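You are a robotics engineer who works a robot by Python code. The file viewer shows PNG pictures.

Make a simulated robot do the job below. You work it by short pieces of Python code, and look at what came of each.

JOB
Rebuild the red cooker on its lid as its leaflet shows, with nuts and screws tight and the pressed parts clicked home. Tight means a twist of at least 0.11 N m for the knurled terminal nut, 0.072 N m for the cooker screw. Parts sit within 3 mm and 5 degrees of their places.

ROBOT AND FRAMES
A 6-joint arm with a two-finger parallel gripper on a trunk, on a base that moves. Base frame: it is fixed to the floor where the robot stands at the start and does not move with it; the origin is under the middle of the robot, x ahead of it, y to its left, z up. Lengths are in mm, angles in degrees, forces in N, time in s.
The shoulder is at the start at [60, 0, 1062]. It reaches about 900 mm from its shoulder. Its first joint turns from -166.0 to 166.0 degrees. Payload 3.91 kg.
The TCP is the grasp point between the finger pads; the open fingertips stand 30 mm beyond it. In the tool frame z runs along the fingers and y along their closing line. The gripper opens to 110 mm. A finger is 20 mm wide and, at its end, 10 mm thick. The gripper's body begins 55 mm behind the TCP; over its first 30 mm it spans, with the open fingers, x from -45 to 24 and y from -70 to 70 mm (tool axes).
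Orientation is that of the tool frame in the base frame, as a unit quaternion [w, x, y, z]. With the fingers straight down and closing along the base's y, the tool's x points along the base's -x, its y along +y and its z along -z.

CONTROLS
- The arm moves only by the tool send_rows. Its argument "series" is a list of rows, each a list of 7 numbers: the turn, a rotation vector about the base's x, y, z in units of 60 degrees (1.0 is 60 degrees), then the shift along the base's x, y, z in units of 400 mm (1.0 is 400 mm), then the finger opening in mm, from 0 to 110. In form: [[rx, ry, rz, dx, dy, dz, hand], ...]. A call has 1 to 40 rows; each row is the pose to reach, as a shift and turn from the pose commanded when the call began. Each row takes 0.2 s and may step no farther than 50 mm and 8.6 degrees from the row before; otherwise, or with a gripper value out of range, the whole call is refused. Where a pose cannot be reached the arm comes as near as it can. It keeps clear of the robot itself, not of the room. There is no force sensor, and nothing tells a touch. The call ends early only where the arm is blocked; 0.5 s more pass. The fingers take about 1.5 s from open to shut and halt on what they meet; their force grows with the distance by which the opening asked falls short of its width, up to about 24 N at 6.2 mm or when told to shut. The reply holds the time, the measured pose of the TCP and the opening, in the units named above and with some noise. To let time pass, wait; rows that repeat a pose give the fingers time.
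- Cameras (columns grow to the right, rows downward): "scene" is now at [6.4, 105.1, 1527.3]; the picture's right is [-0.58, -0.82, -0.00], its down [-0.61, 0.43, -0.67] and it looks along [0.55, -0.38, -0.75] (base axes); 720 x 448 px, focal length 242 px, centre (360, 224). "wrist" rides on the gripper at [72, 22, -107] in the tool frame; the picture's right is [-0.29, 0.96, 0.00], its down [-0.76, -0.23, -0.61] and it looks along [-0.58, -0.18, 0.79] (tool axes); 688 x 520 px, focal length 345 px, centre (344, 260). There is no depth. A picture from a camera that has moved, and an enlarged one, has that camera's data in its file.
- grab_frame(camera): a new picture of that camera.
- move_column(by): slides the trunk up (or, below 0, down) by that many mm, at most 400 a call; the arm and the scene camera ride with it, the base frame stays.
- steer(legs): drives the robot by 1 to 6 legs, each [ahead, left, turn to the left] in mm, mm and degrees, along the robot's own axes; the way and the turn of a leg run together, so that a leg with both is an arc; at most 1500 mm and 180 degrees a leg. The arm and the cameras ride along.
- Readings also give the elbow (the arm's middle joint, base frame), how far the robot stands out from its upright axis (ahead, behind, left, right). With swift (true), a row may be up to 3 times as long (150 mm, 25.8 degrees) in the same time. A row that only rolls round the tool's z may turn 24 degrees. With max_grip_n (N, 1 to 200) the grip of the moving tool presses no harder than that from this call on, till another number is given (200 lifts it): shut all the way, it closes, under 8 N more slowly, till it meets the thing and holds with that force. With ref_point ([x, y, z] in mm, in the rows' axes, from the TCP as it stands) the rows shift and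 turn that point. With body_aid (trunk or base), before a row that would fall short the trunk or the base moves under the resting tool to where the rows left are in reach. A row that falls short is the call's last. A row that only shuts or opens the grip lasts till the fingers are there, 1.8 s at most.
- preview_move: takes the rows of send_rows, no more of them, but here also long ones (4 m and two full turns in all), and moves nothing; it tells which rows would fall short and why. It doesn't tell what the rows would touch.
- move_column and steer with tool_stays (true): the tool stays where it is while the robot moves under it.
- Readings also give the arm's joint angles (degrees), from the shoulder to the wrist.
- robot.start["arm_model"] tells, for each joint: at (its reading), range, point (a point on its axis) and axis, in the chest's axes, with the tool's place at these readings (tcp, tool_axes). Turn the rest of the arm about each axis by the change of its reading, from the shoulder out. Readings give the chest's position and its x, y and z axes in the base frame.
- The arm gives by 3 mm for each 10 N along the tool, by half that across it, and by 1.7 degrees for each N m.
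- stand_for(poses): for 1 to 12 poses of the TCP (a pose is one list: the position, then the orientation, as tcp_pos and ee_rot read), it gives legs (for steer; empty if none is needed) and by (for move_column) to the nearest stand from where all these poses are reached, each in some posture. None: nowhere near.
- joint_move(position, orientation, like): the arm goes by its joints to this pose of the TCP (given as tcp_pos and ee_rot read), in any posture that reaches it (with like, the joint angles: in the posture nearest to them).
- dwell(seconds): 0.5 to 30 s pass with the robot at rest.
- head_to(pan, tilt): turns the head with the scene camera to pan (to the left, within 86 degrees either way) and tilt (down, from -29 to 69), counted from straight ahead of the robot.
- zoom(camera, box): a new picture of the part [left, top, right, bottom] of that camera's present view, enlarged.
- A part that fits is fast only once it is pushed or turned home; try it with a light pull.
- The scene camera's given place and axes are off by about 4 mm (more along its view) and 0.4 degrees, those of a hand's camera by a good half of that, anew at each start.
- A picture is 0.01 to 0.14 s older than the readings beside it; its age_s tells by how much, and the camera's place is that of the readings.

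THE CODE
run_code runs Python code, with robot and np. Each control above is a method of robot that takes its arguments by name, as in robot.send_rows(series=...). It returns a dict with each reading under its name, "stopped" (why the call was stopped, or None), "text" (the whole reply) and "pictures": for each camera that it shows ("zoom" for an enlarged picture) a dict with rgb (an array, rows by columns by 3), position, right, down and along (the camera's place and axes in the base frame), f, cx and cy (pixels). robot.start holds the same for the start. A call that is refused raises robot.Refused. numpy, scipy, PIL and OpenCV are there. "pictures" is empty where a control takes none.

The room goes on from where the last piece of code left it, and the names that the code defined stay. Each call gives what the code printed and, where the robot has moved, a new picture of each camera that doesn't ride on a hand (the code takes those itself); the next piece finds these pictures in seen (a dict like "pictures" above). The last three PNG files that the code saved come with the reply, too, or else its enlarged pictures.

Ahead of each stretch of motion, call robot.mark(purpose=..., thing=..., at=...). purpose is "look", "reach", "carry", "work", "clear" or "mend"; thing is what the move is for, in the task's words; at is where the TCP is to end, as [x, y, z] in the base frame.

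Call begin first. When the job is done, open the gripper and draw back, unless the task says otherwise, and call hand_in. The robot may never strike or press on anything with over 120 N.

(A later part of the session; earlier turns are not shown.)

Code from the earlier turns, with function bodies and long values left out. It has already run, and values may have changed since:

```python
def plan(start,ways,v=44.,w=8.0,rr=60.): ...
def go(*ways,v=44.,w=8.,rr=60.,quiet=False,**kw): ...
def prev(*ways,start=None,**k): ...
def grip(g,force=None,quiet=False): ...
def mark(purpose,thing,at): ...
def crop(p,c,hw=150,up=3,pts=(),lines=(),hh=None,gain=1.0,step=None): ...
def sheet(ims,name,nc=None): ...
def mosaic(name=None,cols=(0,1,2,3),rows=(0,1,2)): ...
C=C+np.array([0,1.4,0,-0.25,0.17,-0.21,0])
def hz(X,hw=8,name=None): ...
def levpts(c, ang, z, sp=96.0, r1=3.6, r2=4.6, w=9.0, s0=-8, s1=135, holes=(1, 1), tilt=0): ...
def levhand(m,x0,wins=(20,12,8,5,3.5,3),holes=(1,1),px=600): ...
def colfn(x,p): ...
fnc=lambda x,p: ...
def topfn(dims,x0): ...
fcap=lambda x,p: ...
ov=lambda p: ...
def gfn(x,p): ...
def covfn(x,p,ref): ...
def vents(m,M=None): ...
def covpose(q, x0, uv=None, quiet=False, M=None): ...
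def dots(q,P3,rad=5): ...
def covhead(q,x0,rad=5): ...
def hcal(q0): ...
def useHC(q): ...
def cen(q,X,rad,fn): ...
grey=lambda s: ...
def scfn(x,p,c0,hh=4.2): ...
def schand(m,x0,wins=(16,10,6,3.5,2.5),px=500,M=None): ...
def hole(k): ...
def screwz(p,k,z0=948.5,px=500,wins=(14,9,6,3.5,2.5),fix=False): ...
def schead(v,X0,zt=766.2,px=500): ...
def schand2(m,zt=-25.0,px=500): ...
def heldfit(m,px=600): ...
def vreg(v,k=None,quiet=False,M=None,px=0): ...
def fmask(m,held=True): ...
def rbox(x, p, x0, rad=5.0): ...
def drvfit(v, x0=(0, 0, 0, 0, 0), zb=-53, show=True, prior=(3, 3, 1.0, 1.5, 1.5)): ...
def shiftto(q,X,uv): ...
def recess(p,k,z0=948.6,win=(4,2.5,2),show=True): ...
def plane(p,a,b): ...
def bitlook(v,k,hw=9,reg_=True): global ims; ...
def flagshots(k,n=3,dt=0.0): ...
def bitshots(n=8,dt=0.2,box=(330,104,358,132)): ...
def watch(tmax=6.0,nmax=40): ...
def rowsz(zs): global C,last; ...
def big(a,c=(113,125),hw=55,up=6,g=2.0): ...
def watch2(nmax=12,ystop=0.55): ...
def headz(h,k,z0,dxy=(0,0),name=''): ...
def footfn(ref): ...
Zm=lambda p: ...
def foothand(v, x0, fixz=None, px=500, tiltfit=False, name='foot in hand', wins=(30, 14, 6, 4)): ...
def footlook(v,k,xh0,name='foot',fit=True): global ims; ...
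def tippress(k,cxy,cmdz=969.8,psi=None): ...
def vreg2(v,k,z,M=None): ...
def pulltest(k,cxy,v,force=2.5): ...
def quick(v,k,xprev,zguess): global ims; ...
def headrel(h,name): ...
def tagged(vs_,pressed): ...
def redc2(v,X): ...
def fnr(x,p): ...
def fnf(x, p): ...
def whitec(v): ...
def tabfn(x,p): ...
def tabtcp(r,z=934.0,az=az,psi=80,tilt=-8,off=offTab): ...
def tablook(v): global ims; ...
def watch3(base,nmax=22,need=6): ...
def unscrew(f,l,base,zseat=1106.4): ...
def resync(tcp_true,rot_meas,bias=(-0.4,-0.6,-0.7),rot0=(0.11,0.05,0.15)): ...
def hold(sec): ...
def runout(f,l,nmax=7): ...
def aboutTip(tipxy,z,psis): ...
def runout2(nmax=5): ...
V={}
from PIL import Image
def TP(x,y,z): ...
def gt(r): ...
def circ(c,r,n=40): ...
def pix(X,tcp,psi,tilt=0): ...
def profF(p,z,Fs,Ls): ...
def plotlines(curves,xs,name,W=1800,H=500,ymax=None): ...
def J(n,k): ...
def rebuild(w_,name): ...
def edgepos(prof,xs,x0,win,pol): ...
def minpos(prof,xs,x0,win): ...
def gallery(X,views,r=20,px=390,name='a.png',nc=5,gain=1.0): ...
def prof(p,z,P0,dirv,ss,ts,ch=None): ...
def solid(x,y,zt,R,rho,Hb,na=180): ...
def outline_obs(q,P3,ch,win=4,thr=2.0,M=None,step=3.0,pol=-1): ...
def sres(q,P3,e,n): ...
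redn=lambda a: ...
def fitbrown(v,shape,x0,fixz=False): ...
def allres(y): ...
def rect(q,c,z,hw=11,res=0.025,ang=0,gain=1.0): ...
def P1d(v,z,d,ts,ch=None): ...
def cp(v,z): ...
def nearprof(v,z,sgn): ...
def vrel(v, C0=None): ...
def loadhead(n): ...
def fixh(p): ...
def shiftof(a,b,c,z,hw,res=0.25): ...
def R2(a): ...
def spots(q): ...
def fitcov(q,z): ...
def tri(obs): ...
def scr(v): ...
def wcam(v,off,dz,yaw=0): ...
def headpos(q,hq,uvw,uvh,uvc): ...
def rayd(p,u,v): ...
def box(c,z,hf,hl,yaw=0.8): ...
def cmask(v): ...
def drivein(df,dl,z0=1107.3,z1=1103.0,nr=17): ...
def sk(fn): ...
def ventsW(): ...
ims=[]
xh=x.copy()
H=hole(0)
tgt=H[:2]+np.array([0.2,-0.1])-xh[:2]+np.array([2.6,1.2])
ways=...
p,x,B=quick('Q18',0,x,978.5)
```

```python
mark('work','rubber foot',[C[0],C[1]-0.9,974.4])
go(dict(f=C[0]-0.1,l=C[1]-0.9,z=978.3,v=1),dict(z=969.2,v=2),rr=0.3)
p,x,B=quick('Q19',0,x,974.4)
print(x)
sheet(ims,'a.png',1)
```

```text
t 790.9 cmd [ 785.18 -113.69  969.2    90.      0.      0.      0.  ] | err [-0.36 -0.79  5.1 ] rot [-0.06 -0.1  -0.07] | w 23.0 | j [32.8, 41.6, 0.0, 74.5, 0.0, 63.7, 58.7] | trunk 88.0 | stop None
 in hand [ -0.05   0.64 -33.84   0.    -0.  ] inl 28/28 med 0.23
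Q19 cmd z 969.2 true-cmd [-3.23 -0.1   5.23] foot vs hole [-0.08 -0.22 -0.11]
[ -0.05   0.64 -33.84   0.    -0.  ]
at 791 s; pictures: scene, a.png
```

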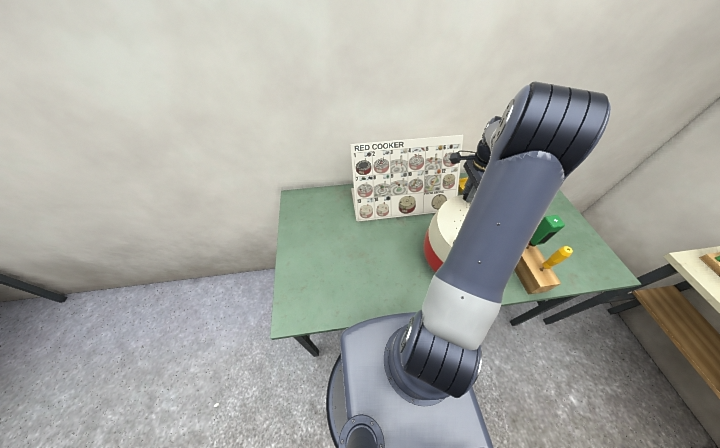

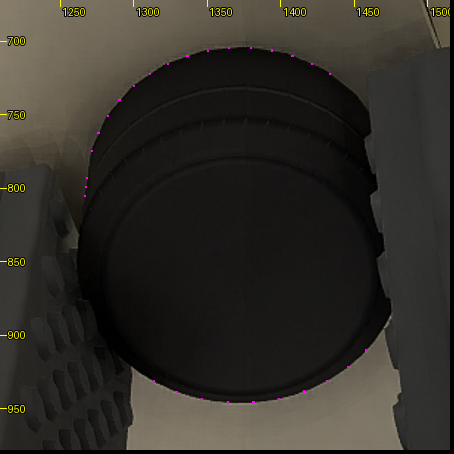

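```python
go(dict(z=973.9,v=3))
mark('clear','rubber foot',[C[0],C[1],1020])
grip(36,200)
p,x,B=quick('Q20',0,x+np.r_[0,0,0.8,0,0],973.6)
print(x)
h=hz(hole(0)+[0,0,6],hw=12)
ims.append(crop(h,hole(0)+[0,0,6],hw=150,up=1.5,step=50,gain=1.2))
sheet(ims,'a.png',2)
```

```text
t 791.9 cmd [ 785.18 -113.69  973.9    90.      0.      0.      0.  ] | err [-0.28 -0.75  0.5 ] rot [-0.1   0.06 -0.07] | w 23.0 | j [32.7, 41.6, 0.0, 74.4, -0.1, 63.9, 58.8] | trunk 88.0 | stop None
t 792.5 cmd [ 785.18 -113.69  973.9    90.      0.      0.     36.  ] | err [-1.31 -0.27  0.6 ] rot [-0.1   0.06 -0.07] | w 36.0 | j [32.7, 41.7, 0.0, 74.3, -0.1, 63.9, 58.8] | trunk 88.0 | stop None
 in hand [ -0.89   0.86 -33.28  -0.    -0.  ] inl 54/54 med 0.24
Q20 cmd z 973.9 true-cmd [-2.33 -0.31  0.  ] foot vs hole [-0.11 -0.19 -0.07]
[ -0.89   0.86 -33.28  -0.    -0.  ]
at 793 s; pictures: scene, a.png
```

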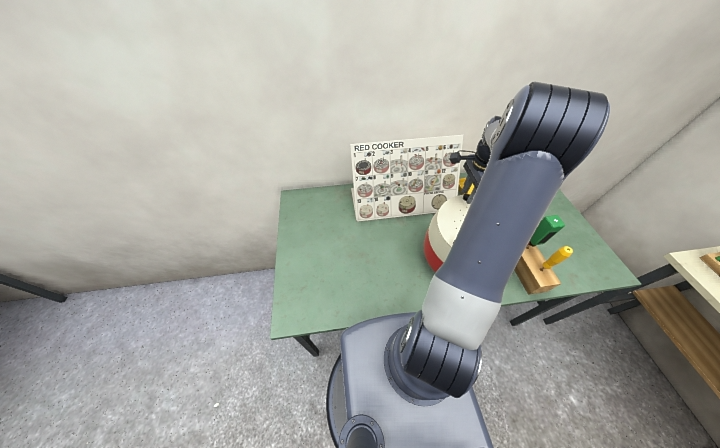

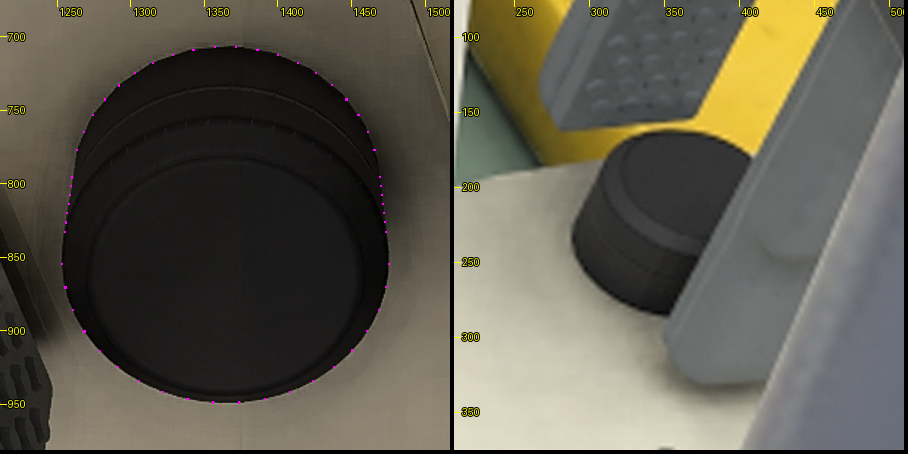

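```python
mark('clear','red cooker',[690,230,1060])
go(dict(z=1035,g=44,v=24),dict(f=690,l=230,z=1060,g=80,v=44),rr=40)
X=np.array([672,-115,880.]); h=hz(X,hw=58); V['hF']=h
Image.fromarray(h['rgb']).resize((1440,896),Image.LANCZOS).save('b.png')
ims=[]
for k in range(3):
    X=hole(k)+[0,0,6]; h=hz(X,hw=12)
    ims.append(crop(h,X,hw=150,up=1.5,step=50,gain=1.1))
sheet(ims,'a.png',3)
X=np.array([720,-380,780.]); h=hz(X,hw=70)
Image.fromarray(h['rgb']).resize((1440,896),Image.LANCZOS).save('c.png')
```

```text
t 796.5 cmd [ 690.  230. 1060.   90.    0.    0.   80.] | err [-6.46 -0.12 -0.5 ] rot [ 0.12  0.2  -0.07] | w 79.7 | j [-11.6, 12.0, 0.0, 101.0, 0.2, 67.1, 103.0] | trunk 88.0 | stop None
at 796 s; pictures: scene, b.png, a.png, c.png
```

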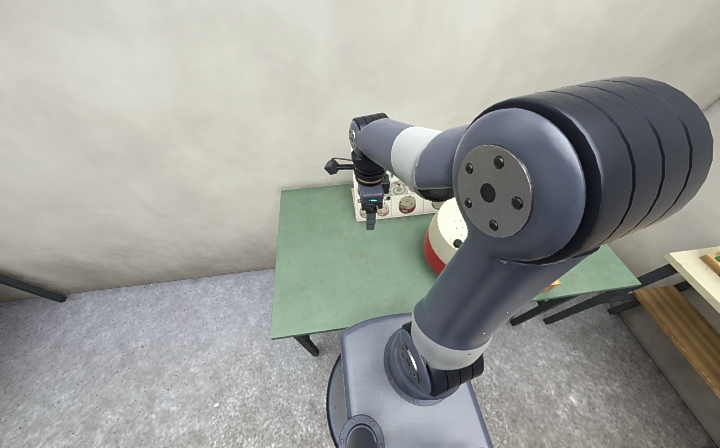

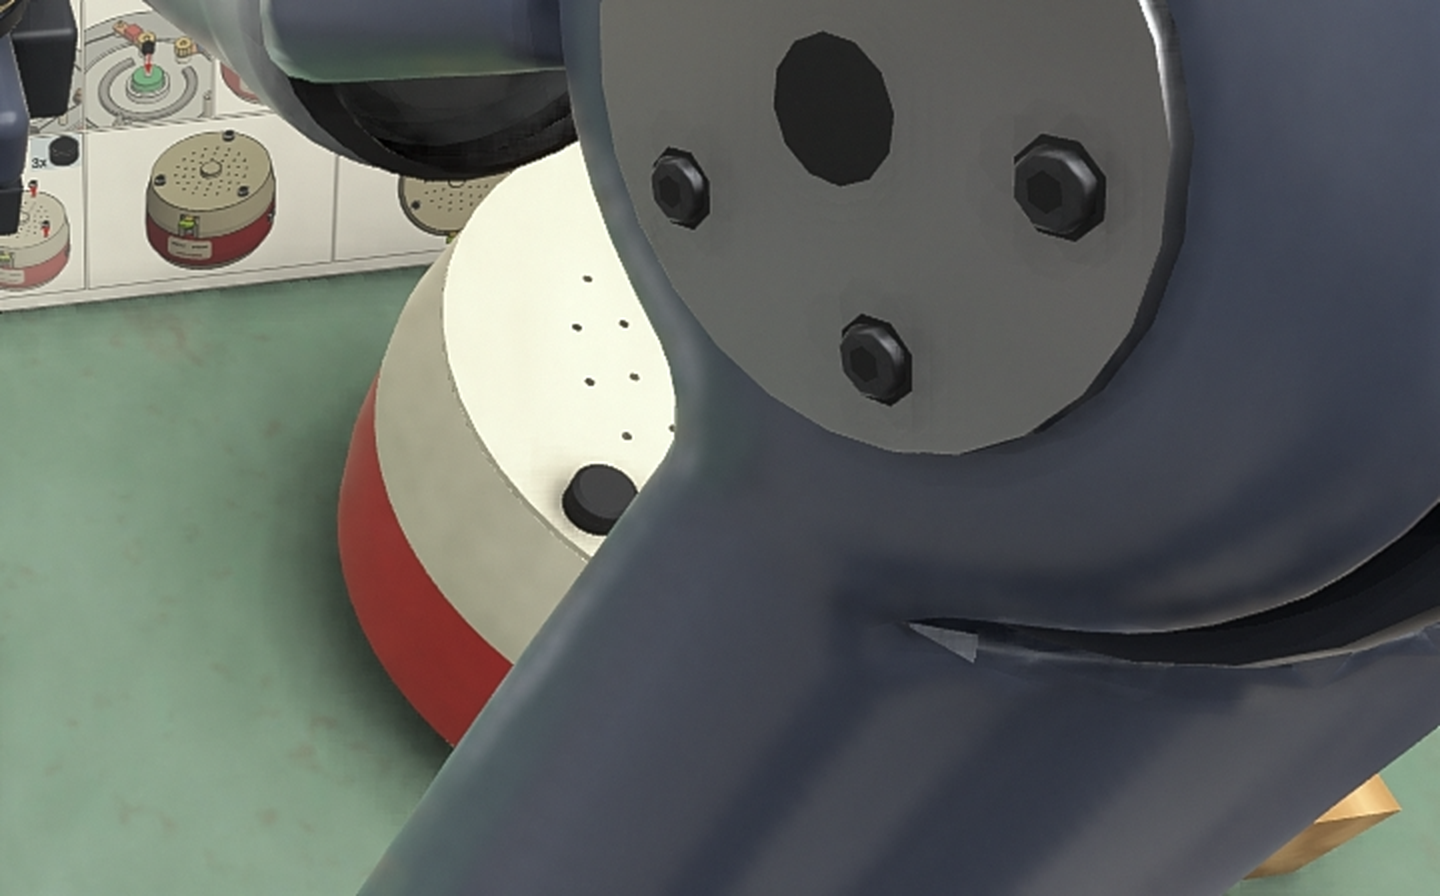

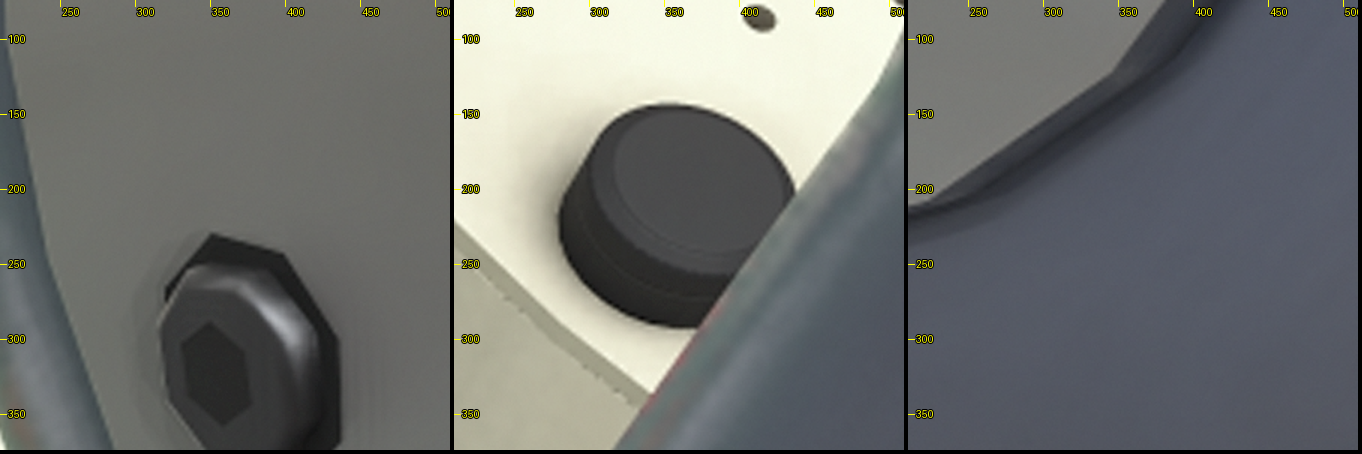

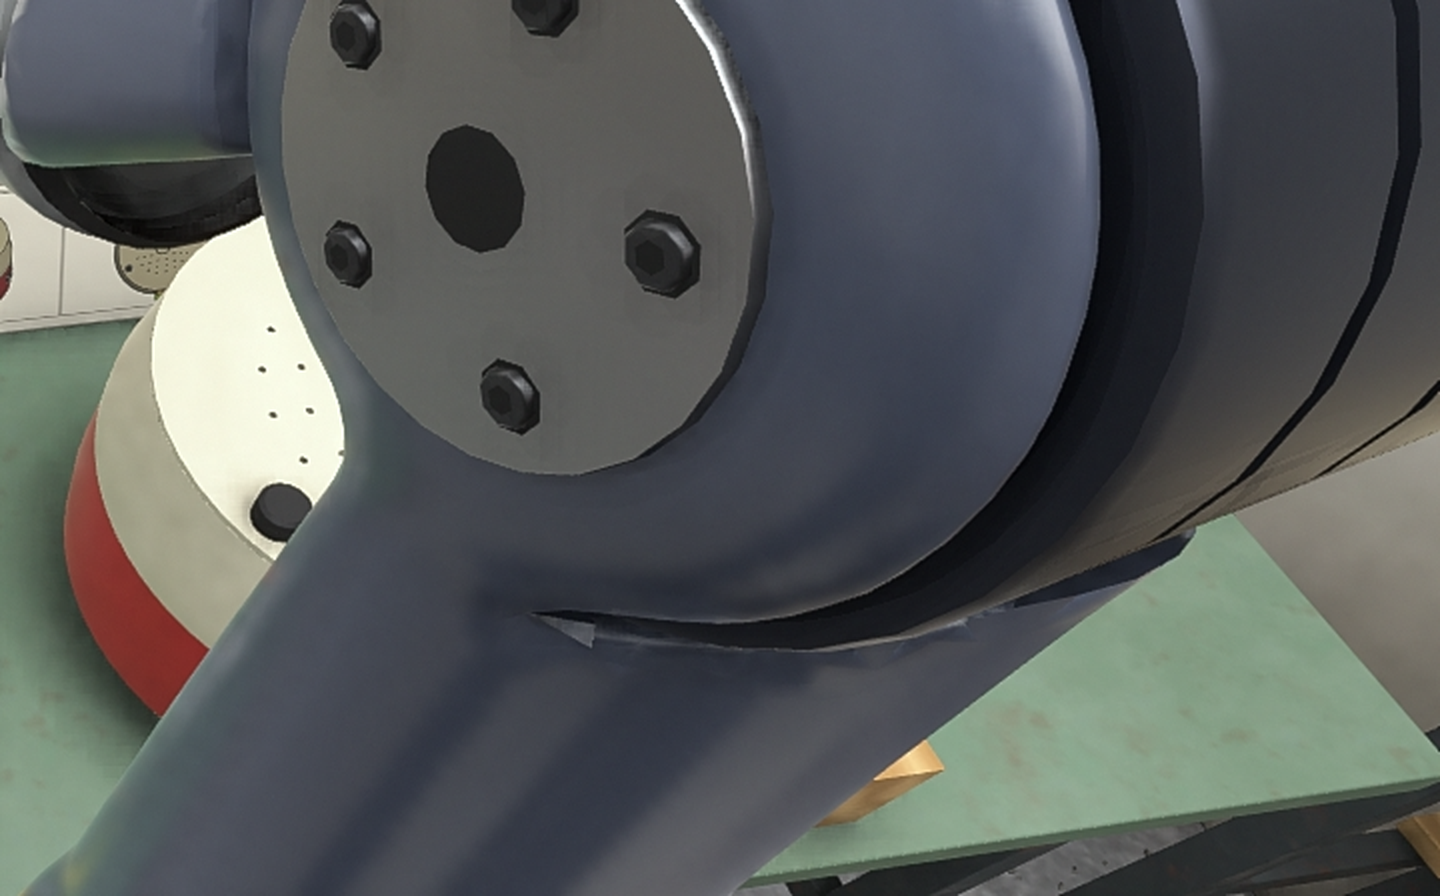

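```python
w=robot.grab_frame(camera='wrist')['pictures']['wrist']
Image.fromarray(w['rgb']).resize((1376,1040),Image.LANCZOS).save('a.png')
```

```text
at 796 s; pictures: a.png
```

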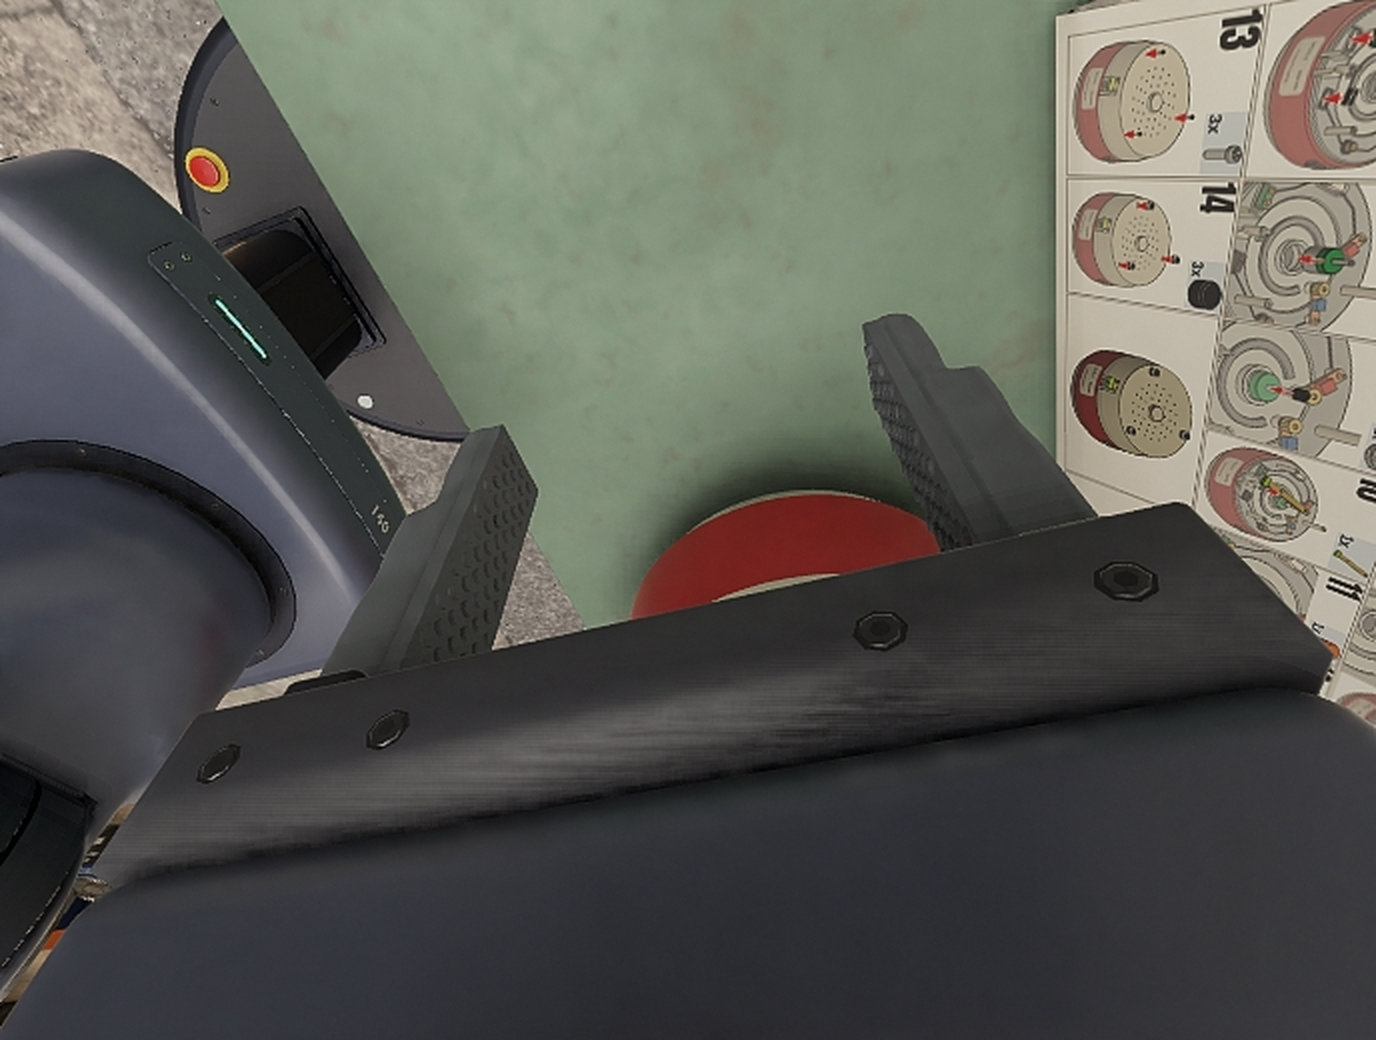

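```python
mark('look','red cooker',[660,400,930])
go(dict(f=660,l=400,z=930,v=40))
X=np.array([672,-115,880.]); h=hz(X,hw=58); V['hF']=h
Image.fromarray(h['rgb']).resize((1440,896),Image.LANCZOS).save('b.png')
ims=[]
for k in range(3):
    X=hole(k)+[0,0,6]; h=hz(X,hw=10)
    ims.append(crop(h,X,hw=150,up=1.5,step=50,gain=1.0))
X=np.array([620,-325,850.]); h=hz(X,hw=36)
ims.append(crop(h,X,hw=220,up=1.02,step=50))
sheet(ims,'a.png',4)
```

```text
t 799.1 cmd [660. 400. 930.  90.   0.   0.  80.] | err [ 1.77 -0.97 -1.  ] rot [ 0.12  0.2  -0.07] | w 79.7 | j [-36.9, 32.6, 0.0, 100.4, 0.4, 47.1, 128.1] | trunk 88.0 | stop None
at 799 s; pictures: scene, b.png, a.png
```

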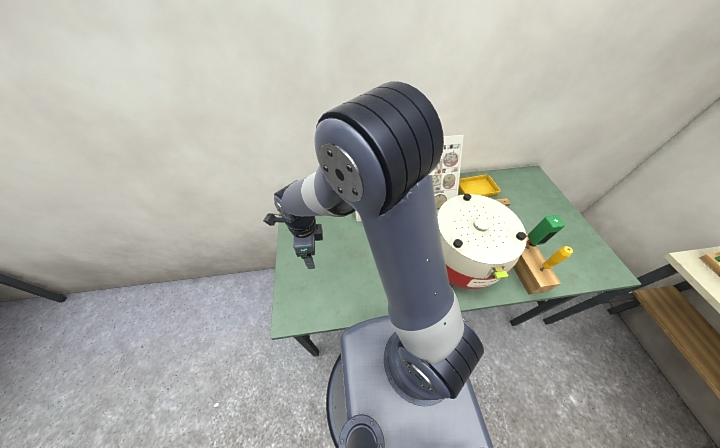

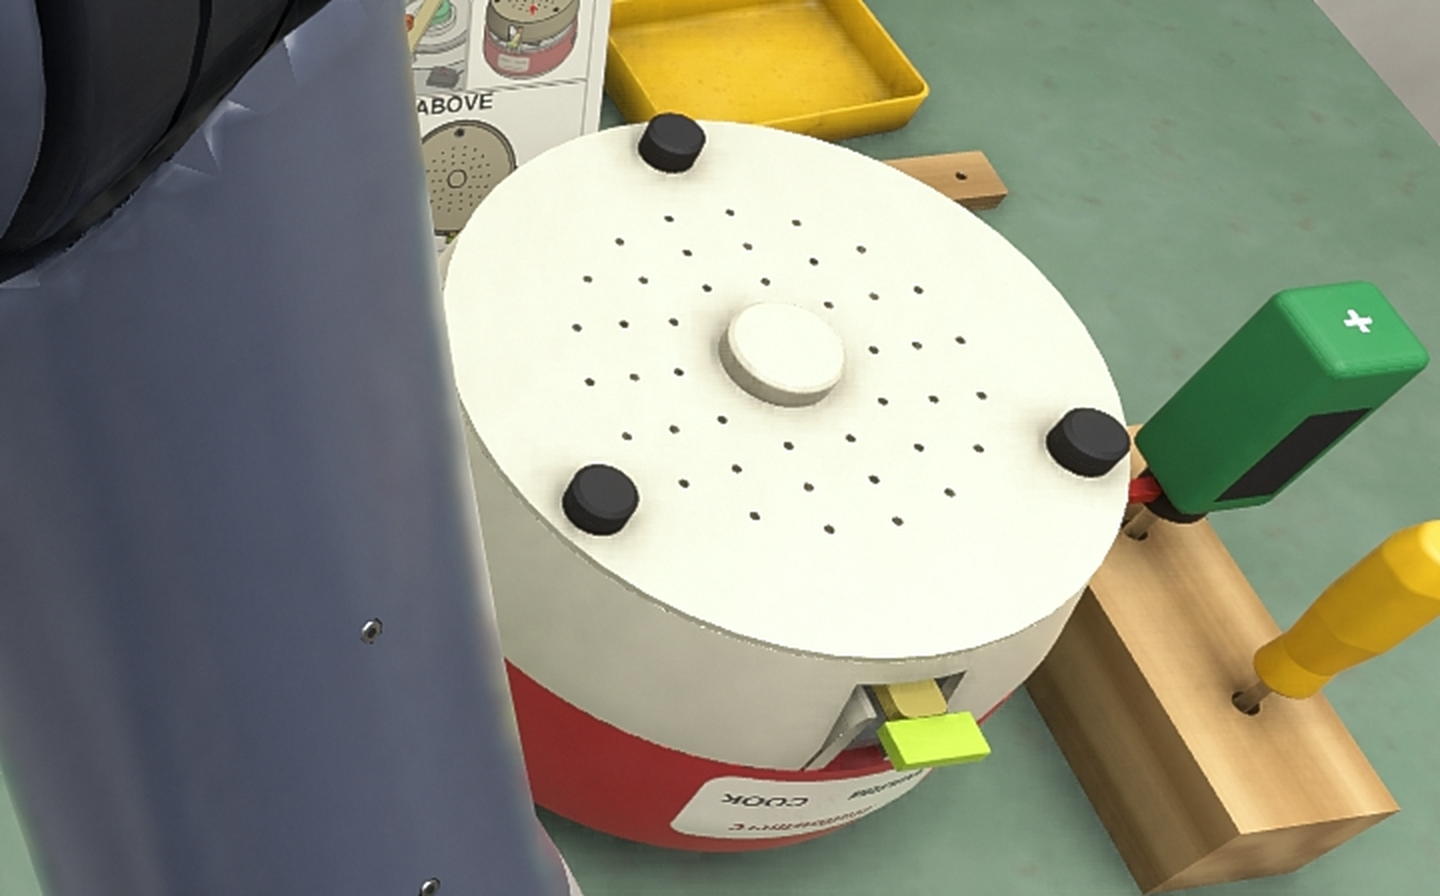

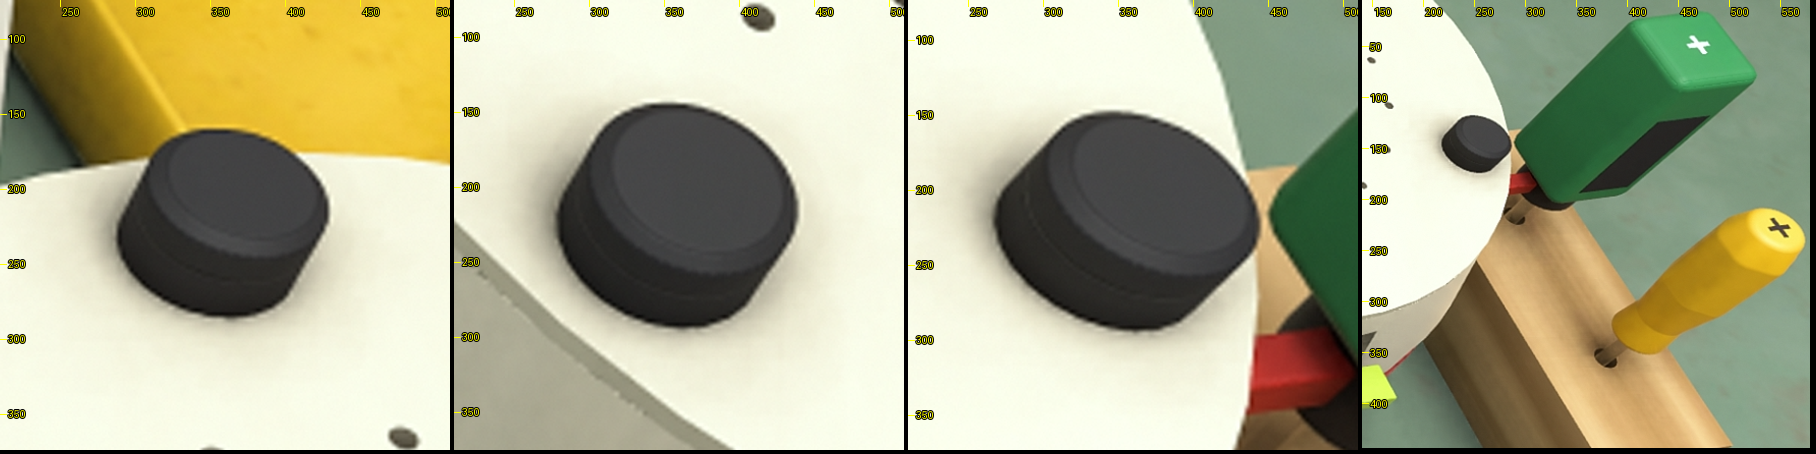

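Request:
hand_in()

```text
Handed in.
```

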